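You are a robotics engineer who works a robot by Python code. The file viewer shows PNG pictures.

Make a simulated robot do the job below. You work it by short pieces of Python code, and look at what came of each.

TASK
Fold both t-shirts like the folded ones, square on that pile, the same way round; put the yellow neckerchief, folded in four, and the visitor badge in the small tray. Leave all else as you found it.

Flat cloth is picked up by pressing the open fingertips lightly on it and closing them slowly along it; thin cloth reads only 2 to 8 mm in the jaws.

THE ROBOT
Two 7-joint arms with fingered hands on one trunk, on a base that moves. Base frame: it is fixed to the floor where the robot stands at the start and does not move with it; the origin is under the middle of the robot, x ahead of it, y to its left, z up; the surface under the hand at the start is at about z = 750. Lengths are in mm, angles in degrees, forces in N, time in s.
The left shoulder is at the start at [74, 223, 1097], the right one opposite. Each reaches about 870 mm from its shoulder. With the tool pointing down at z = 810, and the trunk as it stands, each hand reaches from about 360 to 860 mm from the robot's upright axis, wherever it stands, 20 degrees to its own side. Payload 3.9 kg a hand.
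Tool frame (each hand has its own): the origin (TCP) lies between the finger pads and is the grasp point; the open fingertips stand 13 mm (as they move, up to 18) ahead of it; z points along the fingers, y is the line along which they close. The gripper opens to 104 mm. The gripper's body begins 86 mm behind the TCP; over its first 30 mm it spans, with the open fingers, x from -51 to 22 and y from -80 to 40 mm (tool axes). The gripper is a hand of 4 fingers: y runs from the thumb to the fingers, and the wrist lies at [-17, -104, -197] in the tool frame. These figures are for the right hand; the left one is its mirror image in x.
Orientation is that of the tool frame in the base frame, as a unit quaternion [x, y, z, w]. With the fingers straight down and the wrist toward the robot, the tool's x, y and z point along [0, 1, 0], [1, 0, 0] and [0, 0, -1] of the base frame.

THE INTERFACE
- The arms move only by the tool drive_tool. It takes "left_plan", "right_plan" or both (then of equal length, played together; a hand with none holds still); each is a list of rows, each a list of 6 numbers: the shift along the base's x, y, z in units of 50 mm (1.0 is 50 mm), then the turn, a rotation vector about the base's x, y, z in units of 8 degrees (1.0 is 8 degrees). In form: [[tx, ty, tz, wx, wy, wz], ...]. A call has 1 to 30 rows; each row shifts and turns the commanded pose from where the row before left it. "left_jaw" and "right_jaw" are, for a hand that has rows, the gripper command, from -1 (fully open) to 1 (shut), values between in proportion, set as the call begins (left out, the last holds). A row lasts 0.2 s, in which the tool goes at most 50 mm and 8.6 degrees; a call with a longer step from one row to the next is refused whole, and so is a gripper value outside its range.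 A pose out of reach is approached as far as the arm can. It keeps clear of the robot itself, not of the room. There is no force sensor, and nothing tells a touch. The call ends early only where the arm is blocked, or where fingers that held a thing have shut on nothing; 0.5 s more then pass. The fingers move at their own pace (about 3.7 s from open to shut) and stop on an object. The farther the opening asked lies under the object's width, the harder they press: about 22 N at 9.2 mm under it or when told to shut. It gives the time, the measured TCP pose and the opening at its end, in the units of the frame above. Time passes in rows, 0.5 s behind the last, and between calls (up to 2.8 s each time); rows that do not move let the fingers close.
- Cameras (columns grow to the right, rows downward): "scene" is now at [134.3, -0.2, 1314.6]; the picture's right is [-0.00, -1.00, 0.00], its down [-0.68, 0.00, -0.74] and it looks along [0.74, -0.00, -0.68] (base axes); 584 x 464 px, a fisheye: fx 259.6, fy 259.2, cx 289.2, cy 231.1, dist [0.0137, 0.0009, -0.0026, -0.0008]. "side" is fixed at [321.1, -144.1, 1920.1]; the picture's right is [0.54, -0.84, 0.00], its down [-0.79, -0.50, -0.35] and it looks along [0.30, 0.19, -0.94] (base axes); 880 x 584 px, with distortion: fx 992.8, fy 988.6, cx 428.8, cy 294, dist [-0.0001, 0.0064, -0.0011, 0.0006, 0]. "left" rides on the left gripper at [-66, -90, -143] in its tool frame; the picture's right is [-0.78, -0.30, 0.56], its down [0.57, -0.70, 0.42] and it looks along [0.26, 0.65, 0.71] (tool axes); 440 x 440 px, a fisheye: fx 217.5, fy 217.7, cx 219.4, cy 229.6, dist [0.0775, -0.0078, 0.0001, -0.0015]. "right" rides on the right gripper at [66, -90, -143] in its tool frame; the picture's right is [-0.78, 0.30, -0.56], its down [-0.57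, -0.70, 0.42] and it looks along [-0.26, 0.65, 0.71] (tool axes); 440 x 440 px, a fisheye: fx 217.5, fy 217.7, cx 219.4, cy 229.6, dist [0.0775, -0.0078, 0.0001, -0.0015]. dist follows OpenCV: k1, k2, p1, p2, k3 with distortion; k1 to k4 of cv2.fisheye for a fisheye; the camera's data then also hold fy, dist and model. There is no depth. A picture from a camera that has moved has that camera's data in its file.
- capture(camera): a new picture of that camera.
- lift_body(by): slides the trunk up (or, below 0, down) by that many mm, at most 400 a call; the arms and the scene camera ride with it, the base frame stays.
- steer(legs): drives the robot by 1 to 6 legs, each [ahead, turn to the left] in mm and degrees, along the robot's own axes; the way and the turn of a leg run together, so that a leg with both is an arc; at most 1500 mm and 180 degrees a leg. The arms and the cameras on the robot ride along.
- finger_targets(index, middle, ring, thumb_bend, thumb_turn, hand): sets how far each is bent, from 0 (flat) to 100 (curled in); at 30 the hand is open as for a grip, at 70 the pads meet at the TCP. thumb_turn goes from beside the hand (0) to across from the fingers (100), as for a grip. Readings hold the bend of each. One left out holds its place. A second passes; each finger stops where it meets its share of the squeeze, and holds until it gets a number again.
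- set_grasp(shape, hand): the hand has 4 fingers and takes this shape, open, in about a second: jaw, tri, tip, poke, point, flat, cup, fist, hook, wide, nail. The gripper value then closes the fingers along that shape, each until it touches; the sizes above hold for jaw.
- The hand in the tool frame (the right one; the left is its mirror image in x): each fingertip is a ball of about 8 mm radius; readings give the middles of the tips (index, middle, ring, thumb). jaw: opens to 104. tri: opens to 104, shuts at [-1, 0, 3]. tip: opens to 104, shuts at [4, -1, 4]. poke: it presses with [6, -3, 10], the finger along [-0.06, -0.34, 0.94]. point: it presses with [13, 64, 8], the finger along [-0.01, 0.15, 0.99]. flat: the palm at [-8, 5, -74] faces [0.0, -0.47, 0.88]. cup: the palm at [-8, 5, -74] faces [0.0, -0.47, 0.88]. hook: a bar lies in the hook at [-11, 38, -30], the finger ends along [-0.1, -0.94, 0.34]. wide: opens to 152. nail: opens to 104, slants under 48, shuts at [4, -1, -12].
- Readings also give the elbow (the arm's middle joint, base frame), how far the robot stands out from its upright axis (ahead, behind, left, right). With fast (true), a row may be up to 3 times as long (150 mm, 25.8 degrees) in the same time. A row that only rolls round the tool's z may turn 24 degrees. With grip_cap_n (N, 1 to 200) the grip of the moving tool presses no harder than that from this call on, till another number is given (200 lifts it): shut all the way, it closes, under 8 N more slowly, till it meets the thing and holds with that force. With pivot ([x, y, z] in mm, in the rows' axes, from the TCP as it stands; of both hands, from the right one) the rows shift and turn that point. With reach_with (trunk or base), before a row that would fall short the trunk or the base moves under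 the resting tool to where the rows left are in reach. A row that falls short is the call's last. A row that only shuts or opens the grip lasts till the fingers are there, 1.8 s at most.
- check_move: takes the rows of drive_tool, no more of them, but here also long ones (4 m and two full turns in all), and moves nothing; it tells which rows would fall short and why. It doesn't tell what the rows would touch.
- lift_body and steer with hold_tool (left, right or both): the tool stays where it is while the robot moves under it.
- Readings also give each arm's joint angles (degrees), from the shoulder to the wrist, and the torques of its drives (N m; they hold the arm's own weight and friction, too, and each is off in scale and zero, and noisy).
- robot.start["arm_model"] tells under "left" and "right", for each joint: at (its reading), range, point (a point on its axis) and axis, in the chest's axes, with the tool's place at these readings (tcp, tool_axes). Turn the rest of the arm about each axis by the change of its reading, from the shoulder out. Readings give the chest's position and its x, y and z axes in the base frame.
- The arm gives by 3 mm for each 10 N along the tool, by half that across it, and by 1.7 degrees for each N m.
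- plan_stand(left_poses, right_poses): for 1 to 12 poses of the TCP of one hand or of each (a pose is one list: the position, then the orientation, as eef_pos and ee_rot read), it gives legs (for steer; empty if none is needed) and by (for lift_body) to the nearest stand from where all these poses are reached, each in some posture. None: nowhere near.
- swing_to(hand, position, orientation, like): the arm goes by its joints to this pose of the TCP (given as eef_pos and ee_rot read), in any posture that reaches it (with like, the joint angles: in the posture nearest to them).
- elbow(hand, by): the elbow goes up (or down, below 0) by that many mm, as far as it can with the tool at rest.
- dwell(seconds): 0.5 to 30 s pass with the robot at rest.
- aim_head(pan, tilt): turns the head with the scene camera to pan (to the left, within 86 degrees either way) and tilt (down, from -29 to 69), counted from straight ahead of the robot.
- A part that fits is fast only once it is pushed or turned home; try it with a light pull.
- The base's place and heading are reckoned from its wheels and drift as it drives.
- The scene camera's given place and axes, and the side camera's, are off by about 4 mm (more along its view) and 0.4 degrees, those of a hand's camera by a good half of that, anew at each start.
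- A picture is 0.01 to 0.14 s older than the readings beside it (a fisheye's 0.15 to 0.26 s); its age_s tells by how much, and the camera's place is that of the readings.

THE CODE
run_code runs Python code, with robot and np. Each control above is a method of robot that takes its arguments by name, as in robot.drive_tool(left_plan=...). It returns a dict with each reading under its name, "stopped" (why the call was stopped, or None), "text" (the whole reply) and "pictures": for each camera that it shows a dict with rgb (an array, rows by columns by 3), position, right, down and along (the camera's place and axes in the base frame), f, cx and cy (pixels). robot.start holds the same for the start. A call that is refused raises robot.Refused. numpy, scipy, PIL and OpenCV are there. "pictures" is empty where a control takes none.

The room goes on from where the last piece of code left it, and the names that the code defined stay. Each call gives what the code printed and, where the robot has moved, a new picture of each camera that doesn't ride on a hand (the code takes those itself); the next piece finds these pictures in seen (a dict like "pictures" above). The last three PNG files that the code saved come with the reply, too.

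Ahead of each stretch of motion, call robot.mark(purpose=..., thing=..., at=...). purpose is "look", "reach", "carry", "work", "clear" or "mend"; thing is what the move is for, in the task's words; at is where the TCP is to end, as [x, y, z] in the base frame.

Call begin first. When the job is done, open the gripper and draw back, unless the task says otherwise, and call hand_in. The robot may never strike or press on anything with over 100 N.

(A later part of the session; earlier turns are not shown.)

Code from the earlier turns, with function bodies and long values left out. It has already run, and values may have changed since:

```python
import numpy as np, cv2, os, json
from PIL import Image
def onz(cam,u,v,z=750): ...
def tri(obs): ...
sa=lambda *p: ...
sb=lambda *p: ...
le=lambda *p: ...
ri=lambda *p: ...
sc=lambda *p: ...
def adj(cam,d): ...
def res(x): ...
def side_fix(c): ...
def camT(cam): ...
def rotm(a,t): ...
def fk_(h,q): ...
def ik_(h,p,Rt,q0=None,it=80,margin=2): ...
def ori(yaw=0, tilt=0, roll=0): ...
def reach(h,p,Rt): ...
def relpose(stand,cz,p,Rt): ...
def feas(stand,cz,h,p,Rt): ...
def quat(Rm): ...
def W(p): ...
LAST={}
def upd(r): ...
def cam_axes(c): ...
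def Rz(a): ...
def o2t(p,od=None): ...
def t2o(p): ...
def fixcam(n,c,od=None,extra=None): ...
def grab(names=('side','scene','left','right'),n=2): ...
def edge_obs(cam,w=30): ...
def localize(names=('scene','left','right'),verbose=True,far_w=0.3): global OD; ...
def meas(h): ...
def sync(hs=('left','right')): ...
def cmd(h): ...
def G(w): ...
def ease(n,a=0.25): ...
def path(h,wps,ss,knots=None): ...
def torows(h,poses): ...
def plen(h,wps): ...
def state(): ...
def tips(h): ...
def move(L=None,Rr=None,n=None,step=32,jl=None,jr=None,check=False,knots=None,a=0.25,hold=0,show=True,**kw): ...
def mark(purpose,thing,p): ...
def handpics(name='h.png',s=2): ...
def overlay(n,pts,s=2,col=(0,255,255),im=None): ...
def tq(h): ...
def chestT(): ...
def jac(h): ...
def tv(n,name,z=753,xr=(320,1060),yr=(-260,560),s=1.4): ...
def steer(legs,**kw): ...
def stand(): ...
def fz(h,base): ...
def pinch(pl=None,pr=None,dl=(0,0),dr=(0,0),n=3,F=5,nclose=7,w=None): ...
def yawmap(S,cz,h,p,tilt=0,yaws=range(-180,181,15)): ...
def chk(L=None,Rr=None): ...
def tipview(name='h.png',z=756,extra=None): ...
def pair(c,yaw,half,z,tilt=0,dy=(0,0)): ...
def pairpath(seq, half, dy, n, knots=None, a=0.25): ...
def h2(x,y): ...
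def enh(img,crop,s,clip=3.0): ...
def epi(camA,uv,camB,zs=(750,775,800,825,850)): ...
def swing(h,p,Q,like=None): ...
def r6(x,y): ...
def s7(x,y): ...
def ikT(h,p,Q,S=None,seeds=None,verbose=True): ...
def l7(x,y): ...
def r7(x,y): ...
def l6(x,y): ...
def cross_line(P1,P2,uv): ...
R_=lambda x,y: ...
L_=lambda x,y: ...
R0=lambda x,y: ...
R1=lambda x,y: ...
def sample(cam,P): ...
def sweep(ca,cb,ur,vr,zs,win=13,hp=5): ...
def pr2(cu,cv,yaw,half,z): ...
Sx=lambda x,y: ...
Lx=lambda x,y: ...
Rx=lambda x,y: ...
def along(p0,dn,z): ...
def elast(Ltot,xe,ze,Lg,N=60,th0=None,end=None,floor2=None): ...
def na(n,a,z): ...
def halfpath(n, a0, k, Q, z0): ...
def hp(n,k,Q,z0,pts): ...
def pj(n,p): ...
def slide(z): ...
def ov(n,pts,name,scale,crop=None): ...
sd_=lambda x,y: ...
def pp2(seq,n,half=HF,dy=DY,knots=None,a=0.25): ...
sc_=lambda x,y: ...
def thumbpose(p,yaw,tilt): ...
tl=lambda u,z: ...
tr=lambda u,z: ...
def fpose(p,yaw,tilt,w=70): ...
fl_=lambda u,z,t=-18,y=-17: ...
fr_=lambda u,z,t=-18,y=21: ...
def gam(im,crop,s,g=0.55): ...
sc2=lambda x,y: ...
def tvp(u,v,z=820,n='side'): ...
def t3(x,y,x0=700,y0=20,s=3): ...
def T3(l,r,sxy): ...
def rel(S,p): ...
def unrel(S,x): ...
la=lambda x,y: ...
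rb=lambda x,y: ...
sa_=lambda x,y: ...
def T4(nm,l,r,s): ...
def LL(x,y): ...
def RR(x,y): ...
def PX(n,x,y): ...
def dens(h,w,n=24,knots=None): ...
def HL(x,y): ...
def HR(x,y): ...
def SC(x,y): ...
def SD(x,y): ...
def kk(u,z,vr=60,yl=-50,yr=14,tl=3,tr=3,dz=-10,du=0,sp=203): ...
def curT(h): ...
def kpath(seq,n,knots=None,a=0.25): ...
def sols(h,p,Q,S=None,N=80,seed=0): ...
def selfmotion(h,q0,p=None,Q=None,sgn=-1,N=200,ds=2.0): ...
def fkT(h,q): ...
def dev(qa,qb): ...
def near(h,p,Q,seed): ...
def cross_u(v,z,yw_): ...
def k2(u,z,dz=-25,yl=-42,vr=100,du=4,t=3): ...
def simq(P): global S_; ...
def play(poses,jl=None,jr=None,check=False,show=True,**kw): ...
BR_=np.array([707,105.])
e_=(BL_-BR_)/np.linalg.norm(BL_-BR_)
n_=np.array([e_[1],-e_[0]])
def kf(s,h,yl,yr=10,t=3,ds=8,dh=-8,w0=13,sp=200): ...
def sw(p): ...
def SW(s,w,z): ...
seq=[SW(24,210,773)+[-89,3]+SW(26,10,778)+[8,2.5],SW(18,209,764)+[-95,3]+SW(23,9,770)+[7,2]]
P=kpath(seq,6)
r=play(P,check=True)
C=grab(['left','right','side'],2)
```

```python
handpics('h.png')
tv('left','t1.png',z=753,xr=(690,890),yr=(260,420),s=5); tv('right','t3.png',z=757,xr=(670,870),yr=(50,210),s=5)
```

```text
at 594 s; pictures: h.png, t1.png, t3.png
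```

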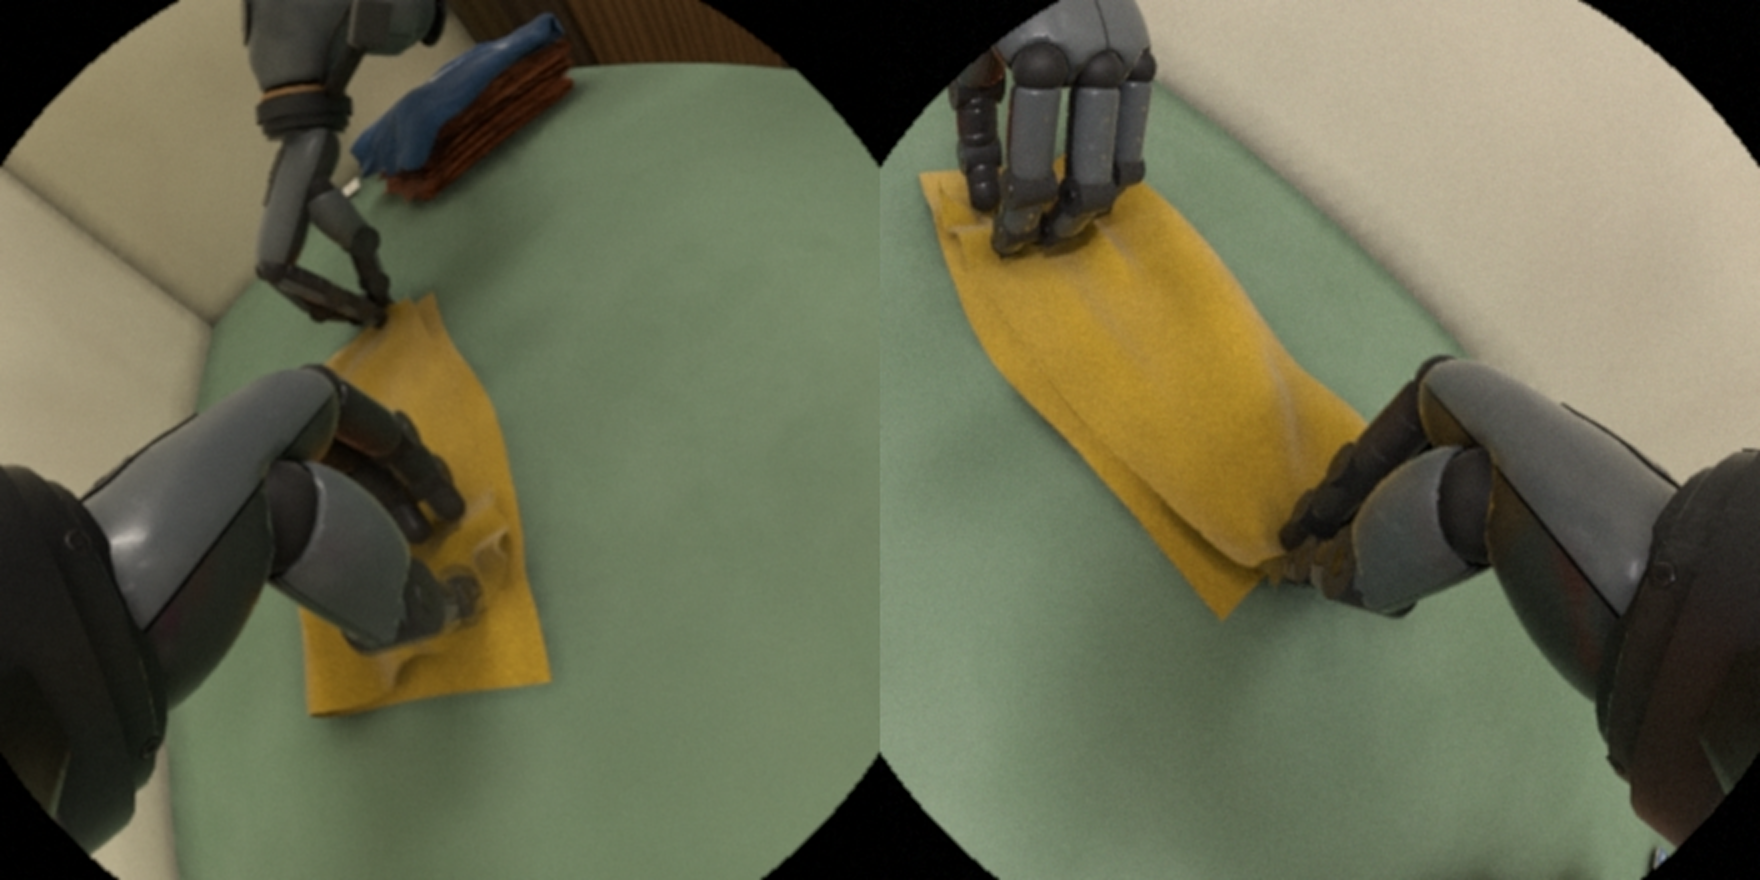

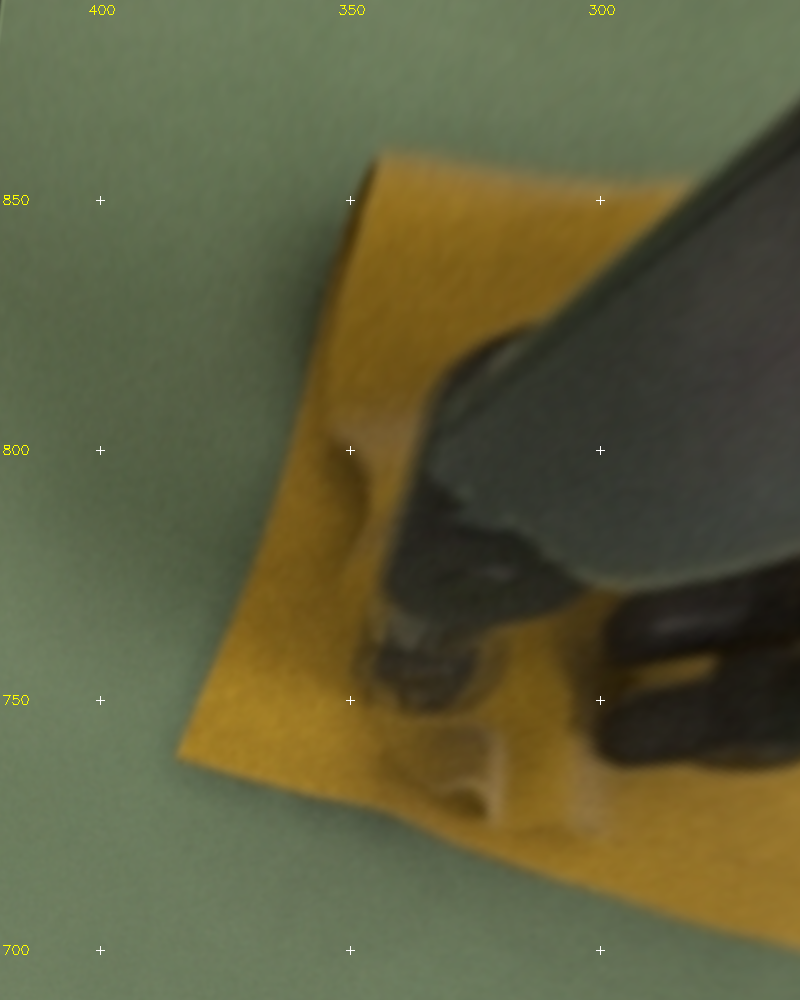

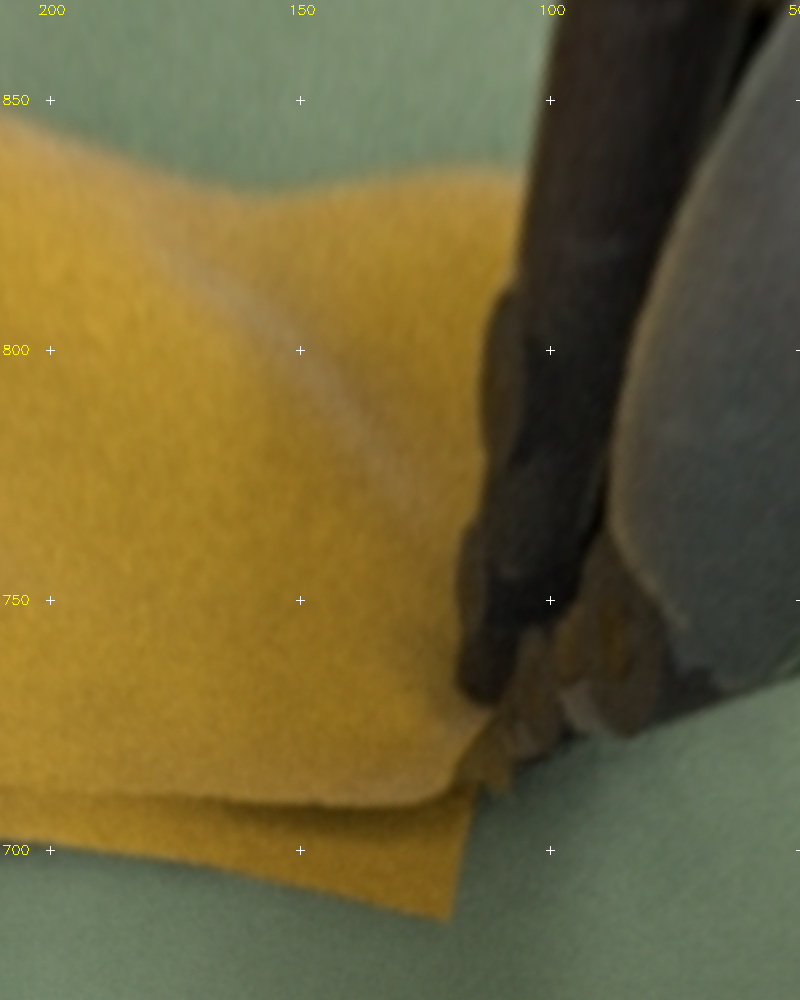

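```python
mark('work','yellow neckerchief',[713,128,767])
move(Rr=[([724,117,775],ori(4,2)),([714,127,773],ori(1,1.5)),([712.5,128.5,766.5],ori(0,1.5))],n=6,hold=0)
C=grab(['left','right','side'],2); handpics('h.png'); tv('right','t3.png',z=757,xr=(670,870),yr=(50,250),s=4)
```

```text
left [748.3 322.9 763.5] err [-0.2 -0.8  2.5] rot err 0.2 w 17.3 q [28.4, 50.7, -37.7, 70.4, 101.8, -64.9, -82.9] tq [12.12, 9.47, 5.56, 2.71, -0.25, 0.04, -0.02]
right [712.8 126.7 769.2] err [ 0.3 -1.8  2.7] rot err 0.5 w 0.0 q [62.2, 17.5, -100.8, 77.8, 19.1, -53.3, 97.8] tq [12.43, 0.75, 5.91, 2.82, -0.95, 0.14, 0.03]
at 596 s; pictures: scene, side, h.png, t3.png
```

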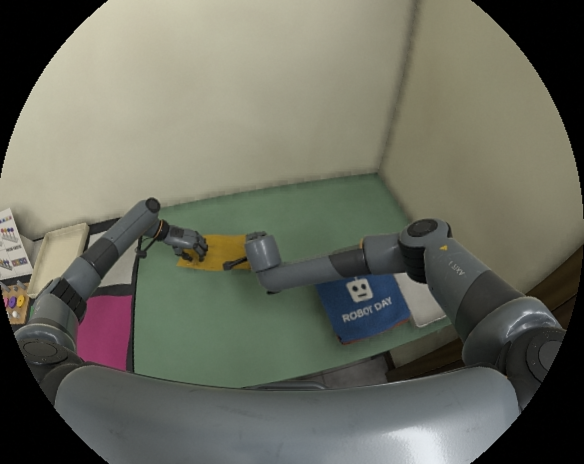

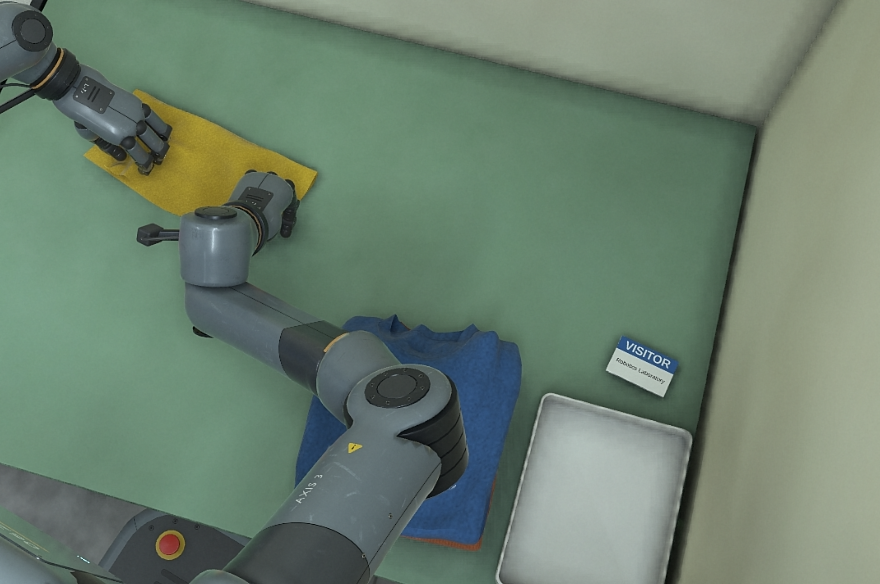

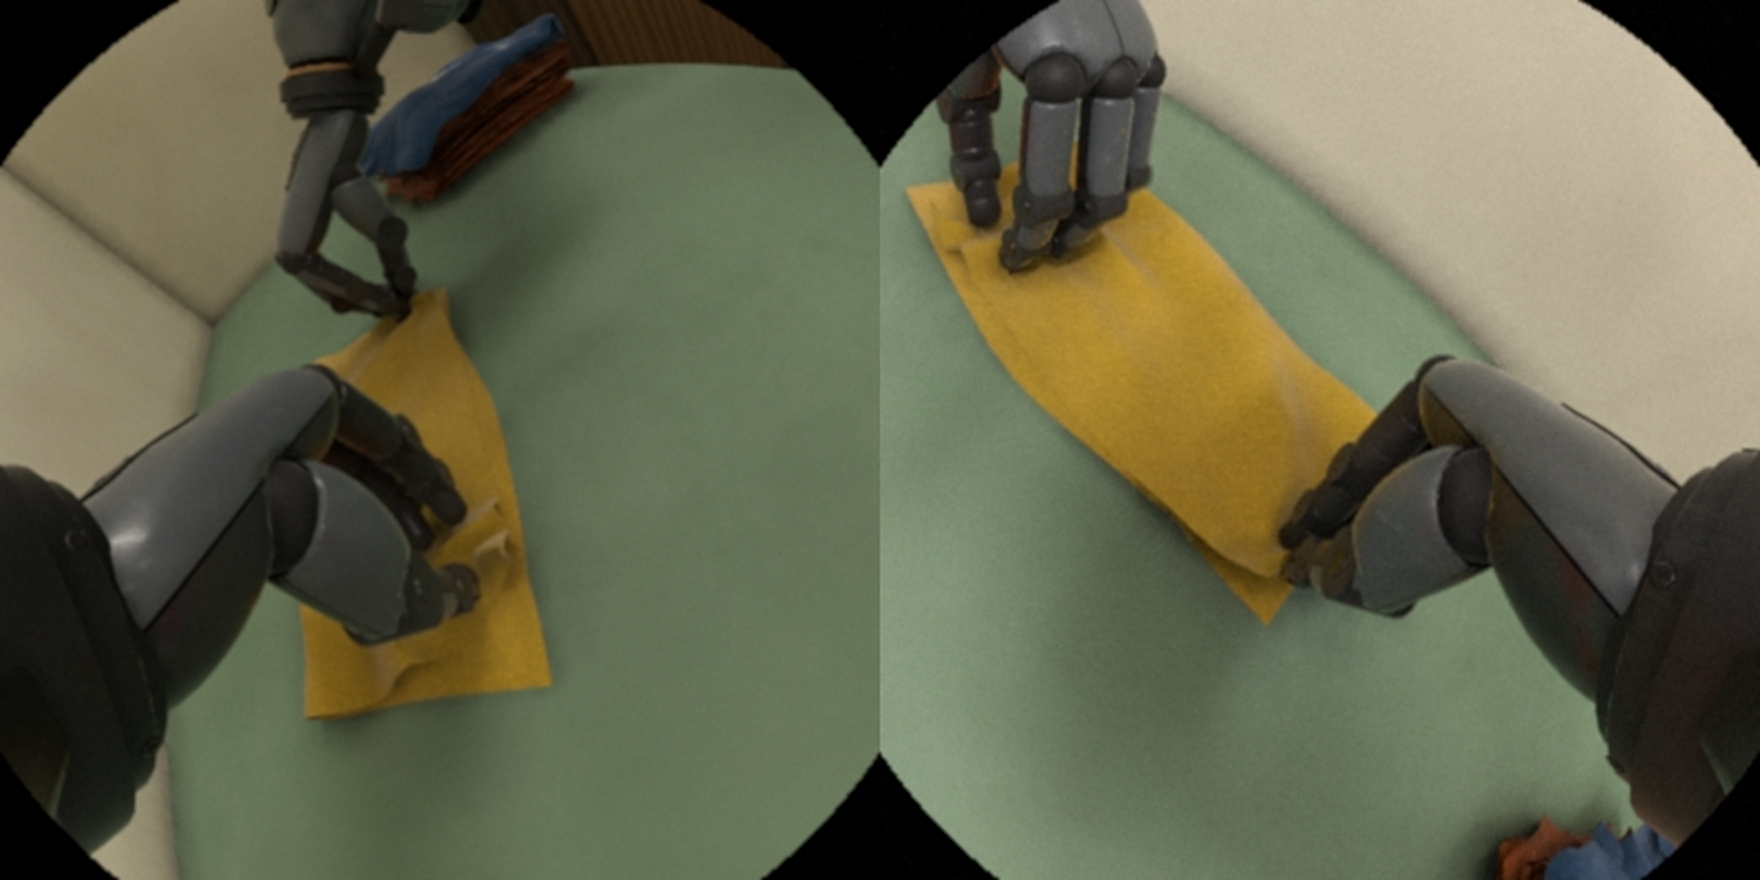

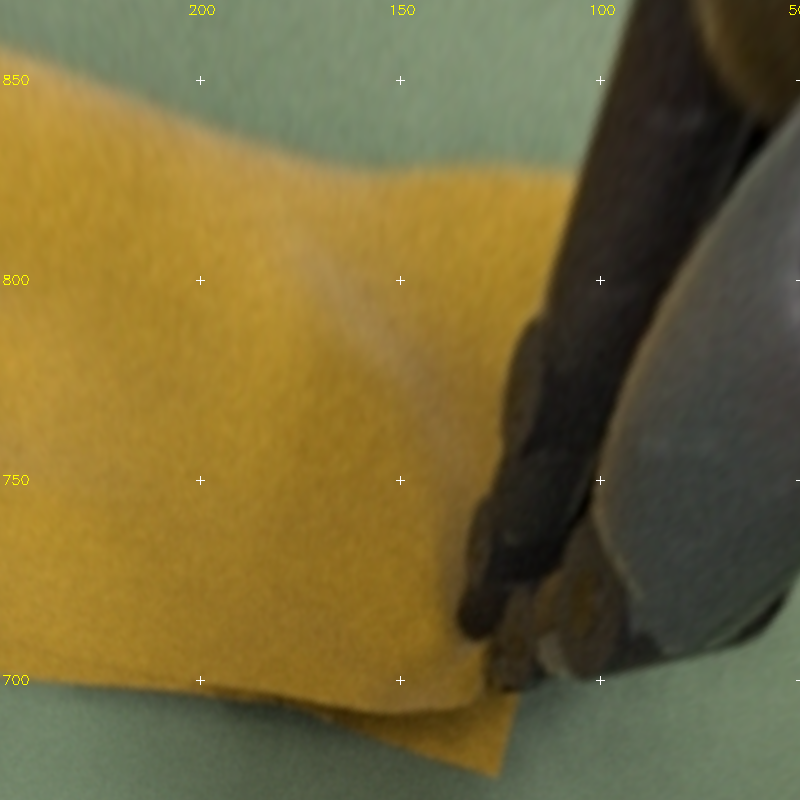

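```python
th=np.array(LAST['left_fingertips'][3]); t0=tips('left')[3]; print(t0,th)
def thp(p,yaw,tilt): Q=ori(yaw,tilt); return (np.array(p,float)-Q@th,Q)
d=np.array([0.12,0.99,0])
z=np.array([0,0,-2.0])
move(L=[thp(t0+z+3*d,-95,8),thp(t0+z+28*d,-95,9)],n=7)
C=grab(['left','right','side'],2); handpics('h.png'); tv('left','t1.png',z=753,xr=(690,890),yr=(260,420),s=5)
```

```text
[749.92 337.91 760.21] [  0.3 -15.3   2.4]
left [751.3 348.2 765.9] err [-0.4 -2.7  2.9] rot err 0.2 w 23.0 q [28.2, 49.7, -32.9, 62.2, 107.8, -70.6, -92.3] tq [11.25, 10.75, 4.55, 1.45, -0.75, -0.08, -0.05]
right [712.7 126.4 768.6] err [ 0.2 -2.1  2.1] rot err 0.3 w 0.0 q [62.2, 17.4, -100.9, 77.7, 19.1, -53.3, 97.8] tq [12.92, 0.75, 5.9, 2.39, -0.86, -0.17, 0.0]
at 599 s; pictures: scene, side, h.png, t1.png
```

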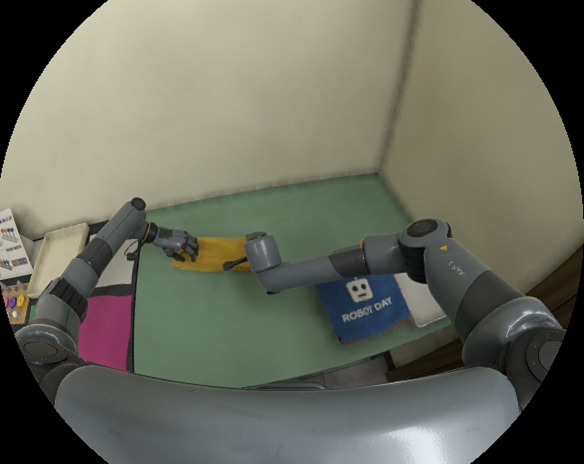

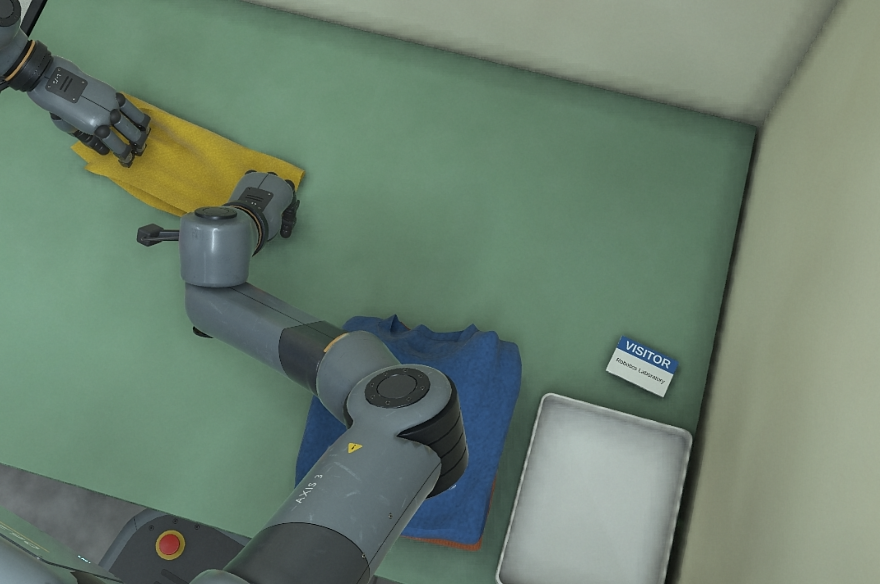

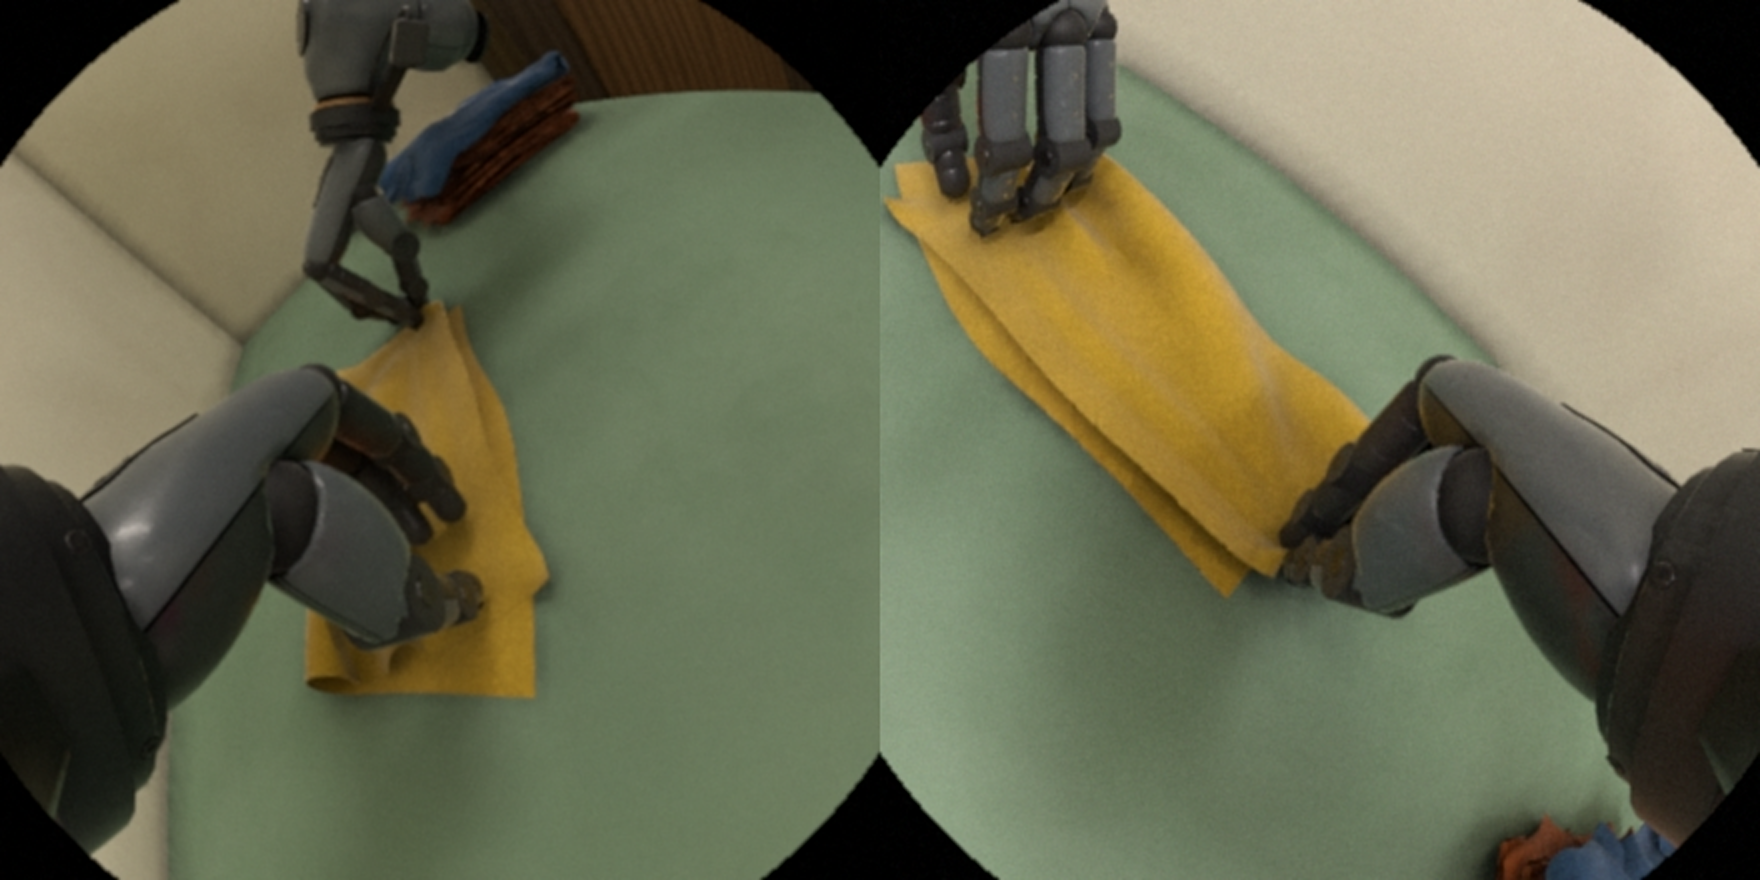

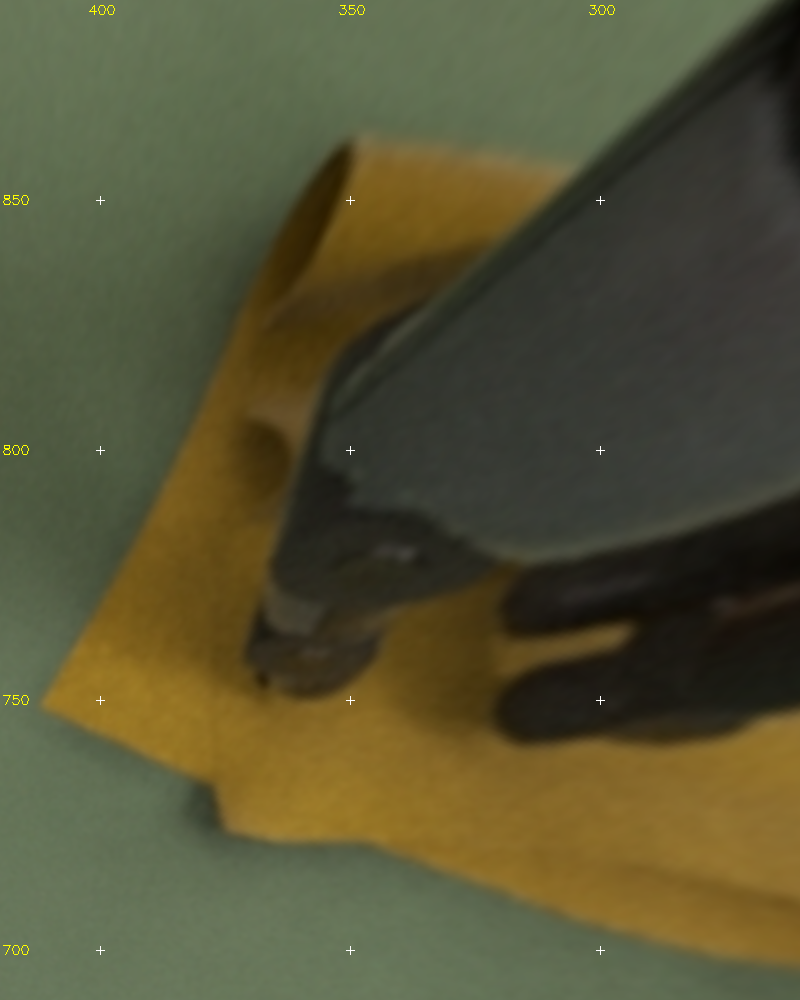

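```python
tv('right','t3.png',z=756,xr=(660,880),yr=(80,420),s=3); tv('side','t2.png',z=753,xr=(660,880),yr=(80,420),s=3)
print('BR',onz(*HR(1229,597),755),'topedge end',onz(*HR(1275,575),760),'B in left',onz(*HL(443,302),755),'BR left',onz(*HL(461,307),750))
print('topL',onz(*HL(550,580),752),onz(*HR(886,203),757),'BL',onz(*HL(535,697),750),onz(*HR(897,165),755))
print(tri([HL(550,580),HR(886,203)]))
print(tips('left'),tips('right'))
```

```text
BR [678.56 143.82 755.  ] topedge end [694.6  131.49 760.  ] B in left [681.75 115.04 755.  ] BR left [674.04 135.53 750.  ]
topL [724.3  375.88 752.  ] [730.69 383.41 757.  ] BL [749.67 411.14 750.  ] [756.   413.19 755.  ]
(array([725.4 , 379.32, 759.89]), array([2.7, 2.7]))
[[740.94 328.3  764.99]
 [759.91 327.08 764.83]
 [780.33 325.33 768.58]
 [752.84 366.96 760.43]] [[714.22 133.65 764.43]
 [710.66 114.66 766.25]
 [713.    97.66 767.96]
 [704.61 123.96 764.75]]
at 599 s; pictures: t3.png, t2.png
```

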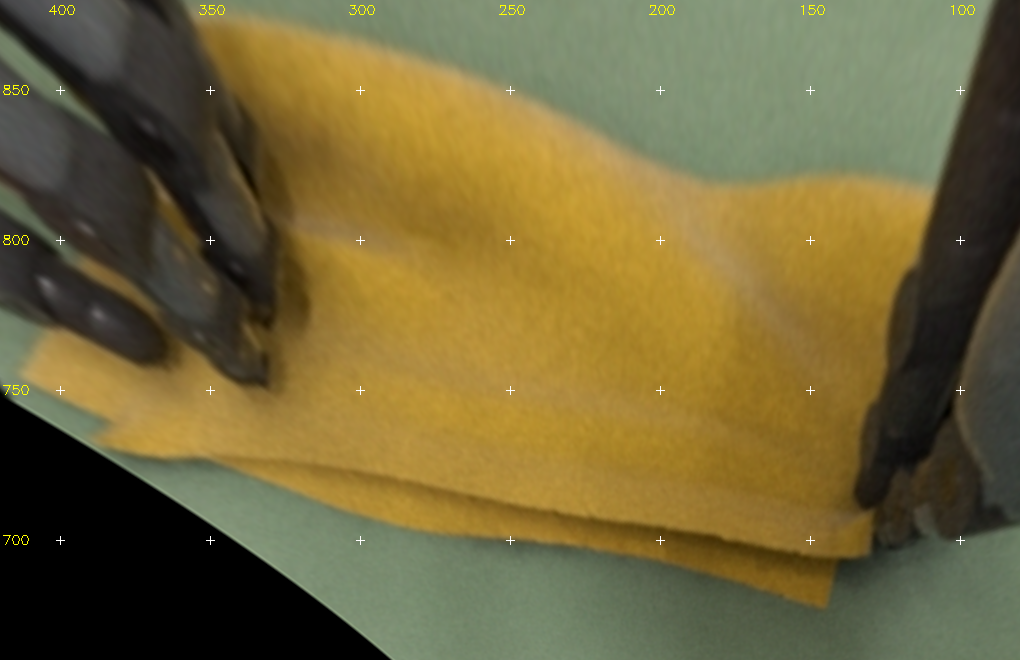

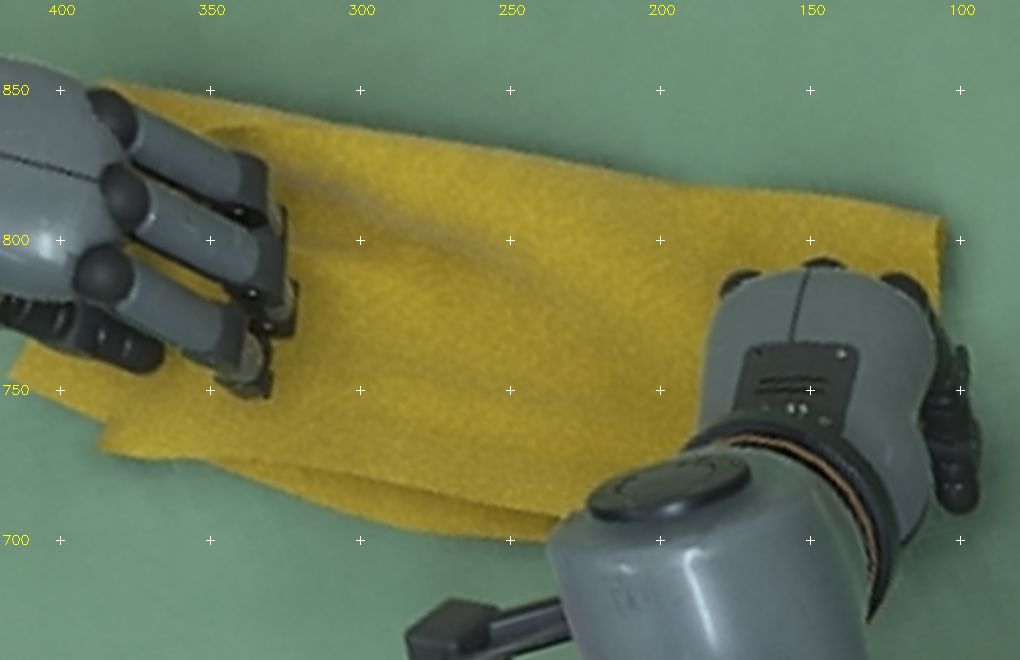

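```python
th=np.array(LAST['left_fingertips'][3]); t0=tips('left')[3]
mark('work','yellow neckerchief',[736,390,763])
move(L=[thp(t0+[-3,0,10],-95,10),thp([727,373,772],-95,11),thp([725.5,374.5,756.5],-95,11)],Rr=[([712,128,776],ori(0,1.5)),([711,130,783],ori(-2,1.5))],n=7)
C=grab(['left','side'],1); print(tips('left')); Image.fromarray(np.hstack([gam(C['left']['rgb'],(140,230,310,390),5,0.7),gam(C['side']['rgb'],(50,110,170,210),8,0.7)])).save('h.png')
```

```text
left [724.2 355.8 766.5] err [ 0.2 -0.2  3.8] rot err 0.3 w 24.8 q [22.5, 53.5, -31.8, 69.2, 111.0, -68.9, -92.5] tq [10.42, 9.02, 4.65, 3.09, 0.07, 0.3, -0.05]
right [711.  128.8 784.7] err [ 0.  -1.2  1.7] rot err 0.3 w 0.0 q [62.9, 18.2, -99.4, 80.5, 20.2, -56.7, 98.0] tq [14.55, 0.67, 6.89, 2.9, -1.4, -0.08, 0.04]
[[713.89 335.87 766.27]
 [732.85 334.65 766.07]
 [753.29 333.02 769.8 ]
 [725.12 375.08 760.11]]
at 600 s; pictures: scene, side, h.png
```

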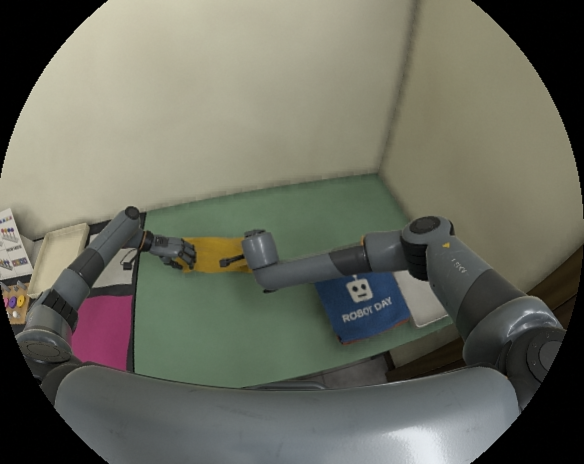

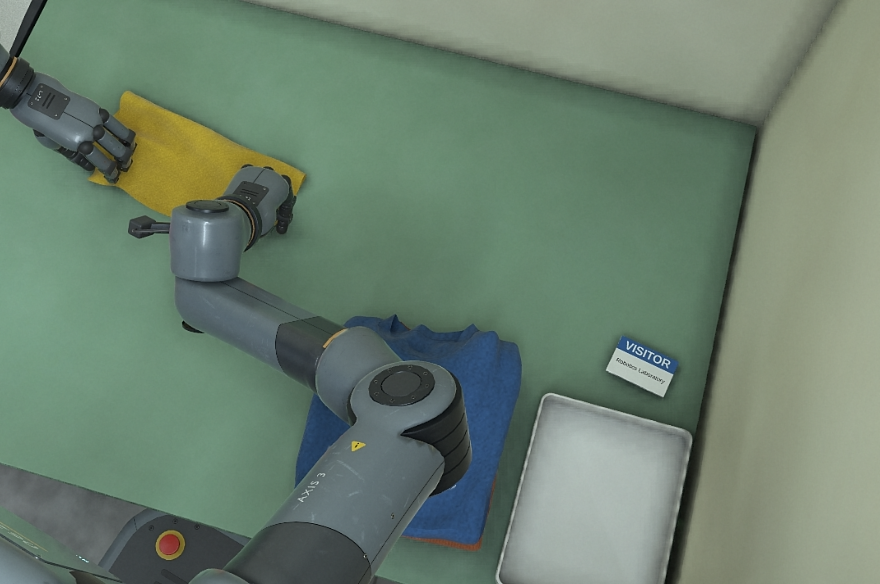

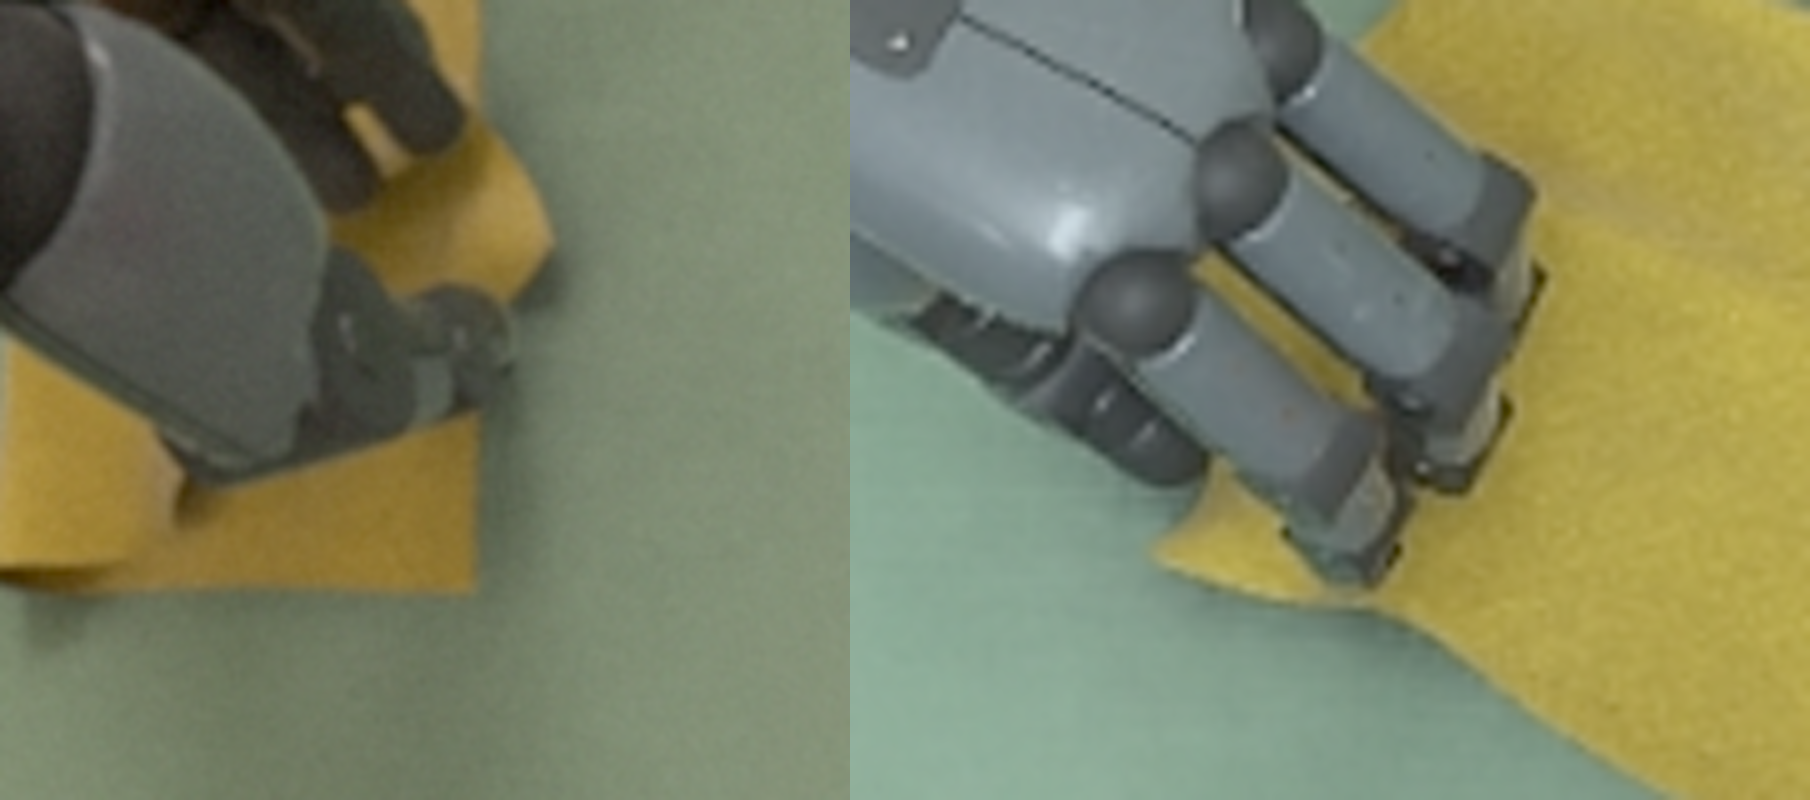

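```python
C=grab(['left','right','side'],3); handpics('h.png')
tv('right','t3.png',z=756,xr=(660,880),yr=(80,420),s=3); tv('left','t1.png',z=752,xr=(660,880),yr=(80,420),s=3)
```

```text
at 600 s; pictures: h.png, t3.png, t1.png
```

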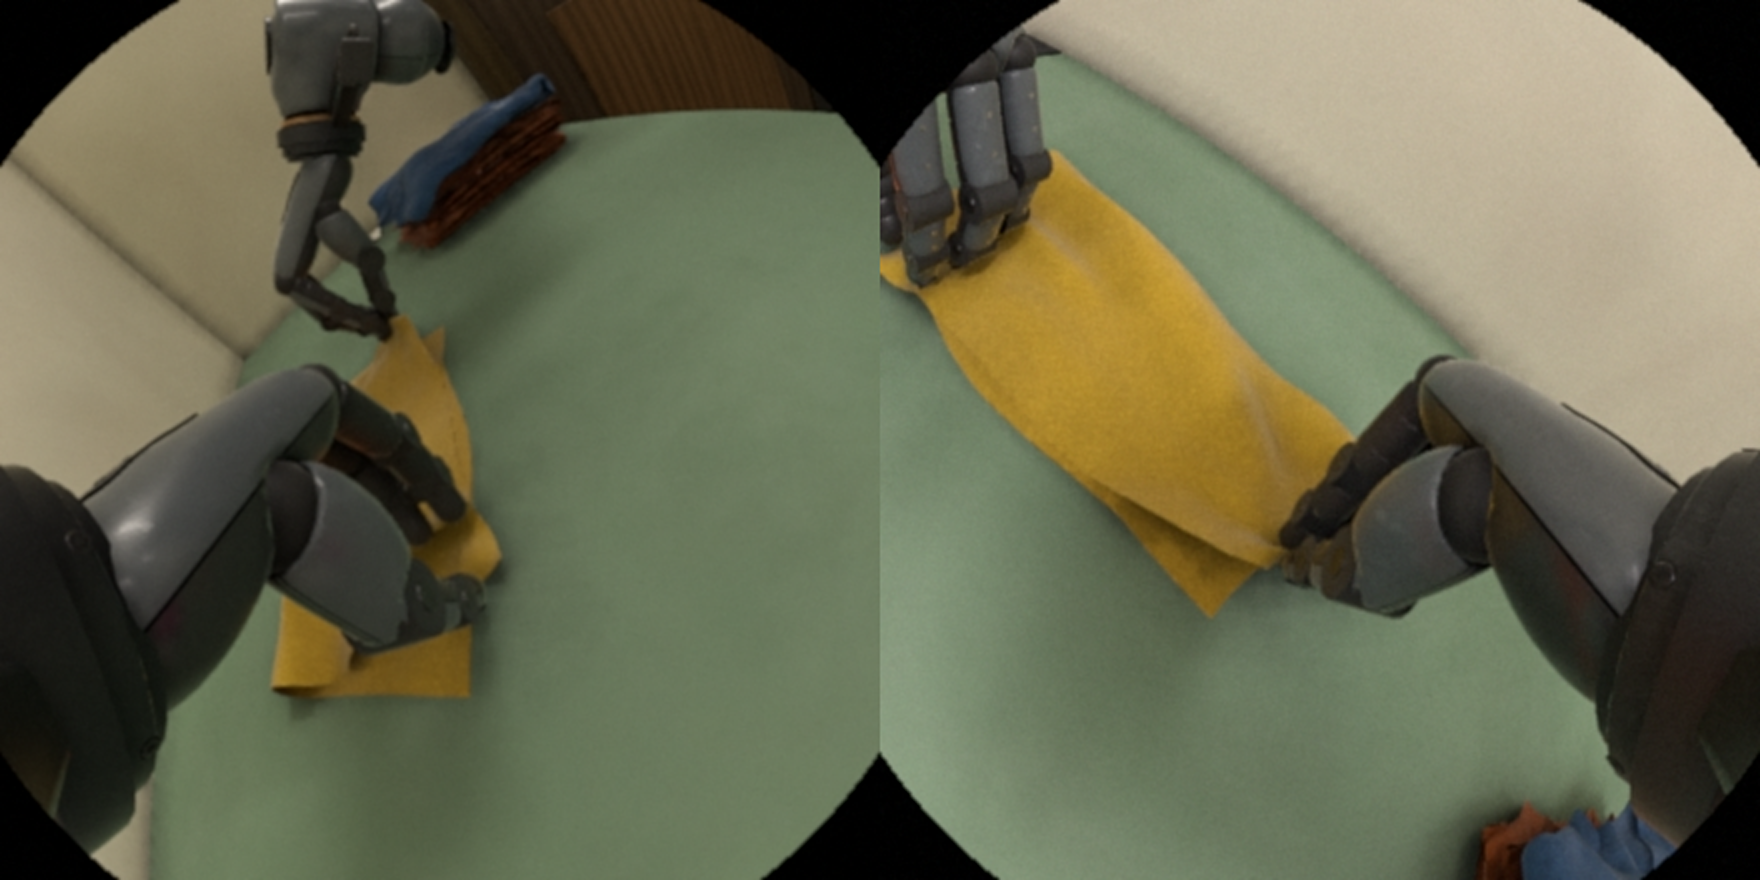

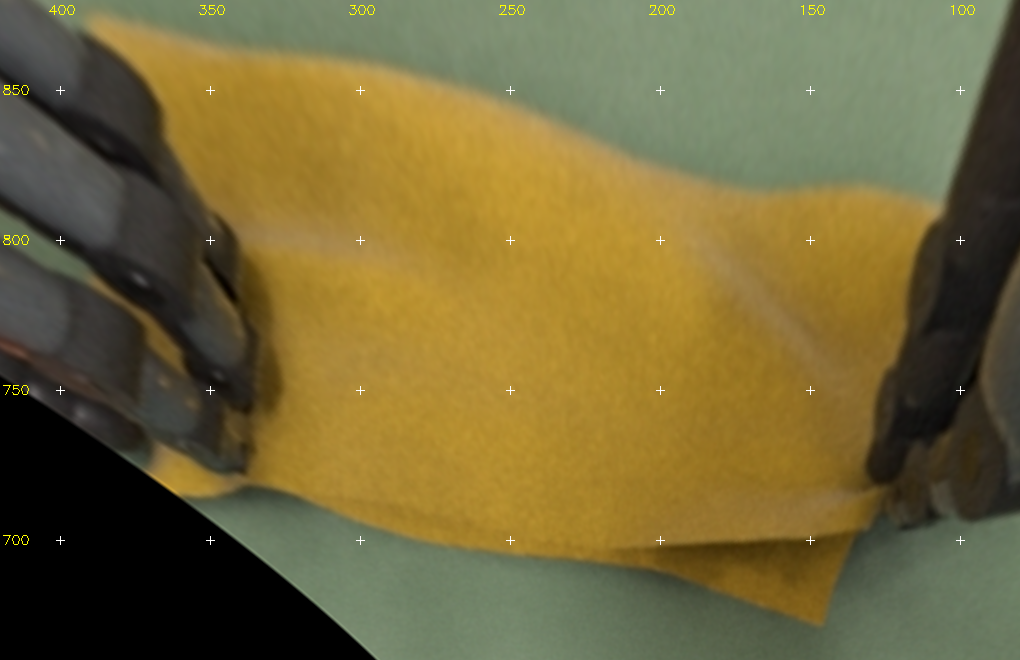

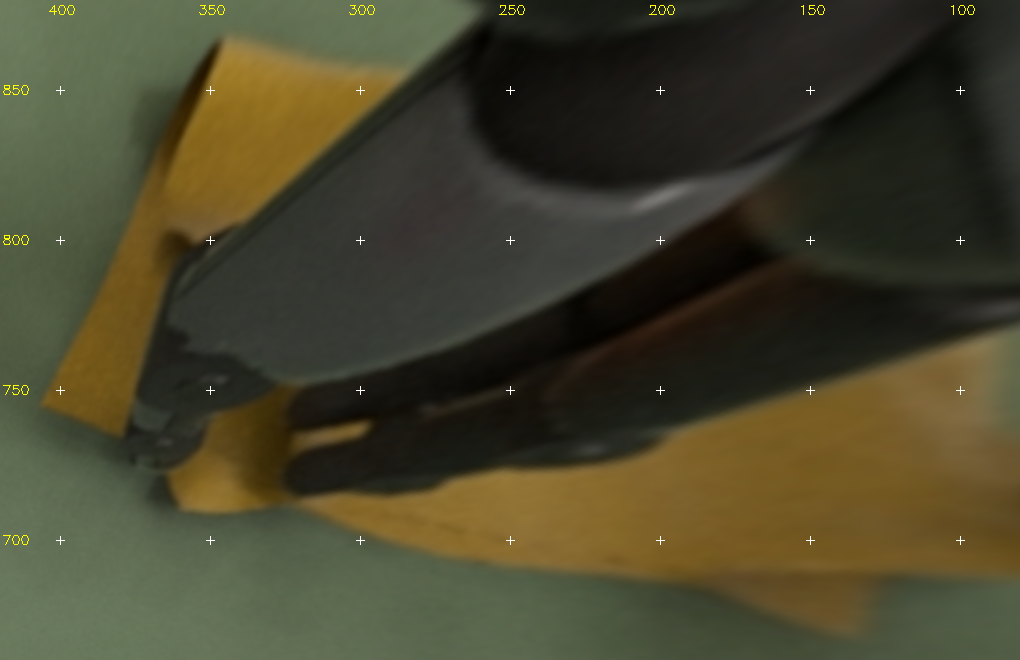

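```python
th=np.array(LAST['left_fingertips'][3])
move(L=[thp([724,376,776],-95,12),thp([715,361,779],-95,12),thp([712.5,359,757.5],-95,12)],n=6)
C=grab(['left','side'],1); print(tips('left')); Image.fromarray(np.hstack([gam(C['left']['rgb'],(140,230,310,390),5,0.7),gam(C['side']['rgb'],(50,110,170,210),8,0.7)])).save('h.png')
```

```text
left [711.4 339.5 766.6] err [-0.2 -0.4  2.3] rot err 0.4 w 25.6 q [20.6, 54.7, -32.4, 74.1, 112.0, -66.3, -90.6] tq [10.8, 9.83, 5.14, 3.24, 0.2, -0.04, 0.08]
right [711.  128.6 784.3] err [-0.  -1.4  1.3] rot err 0.3 w 0.0 q [62.9, 18.3, -99.4, 80.7, 20.3, -56.8, 97.9] tq [14.79, 0.99, 7.49, 2.95, -1.32, -0.12, 0.06]
[[701.04 319.53 766.71]
 [720.01 318.27 766.49]
 [740.45 316.66 770.18]
 [714.69 359.09 760.78]]
at 602 s; pictures: scene, side, h.png
```

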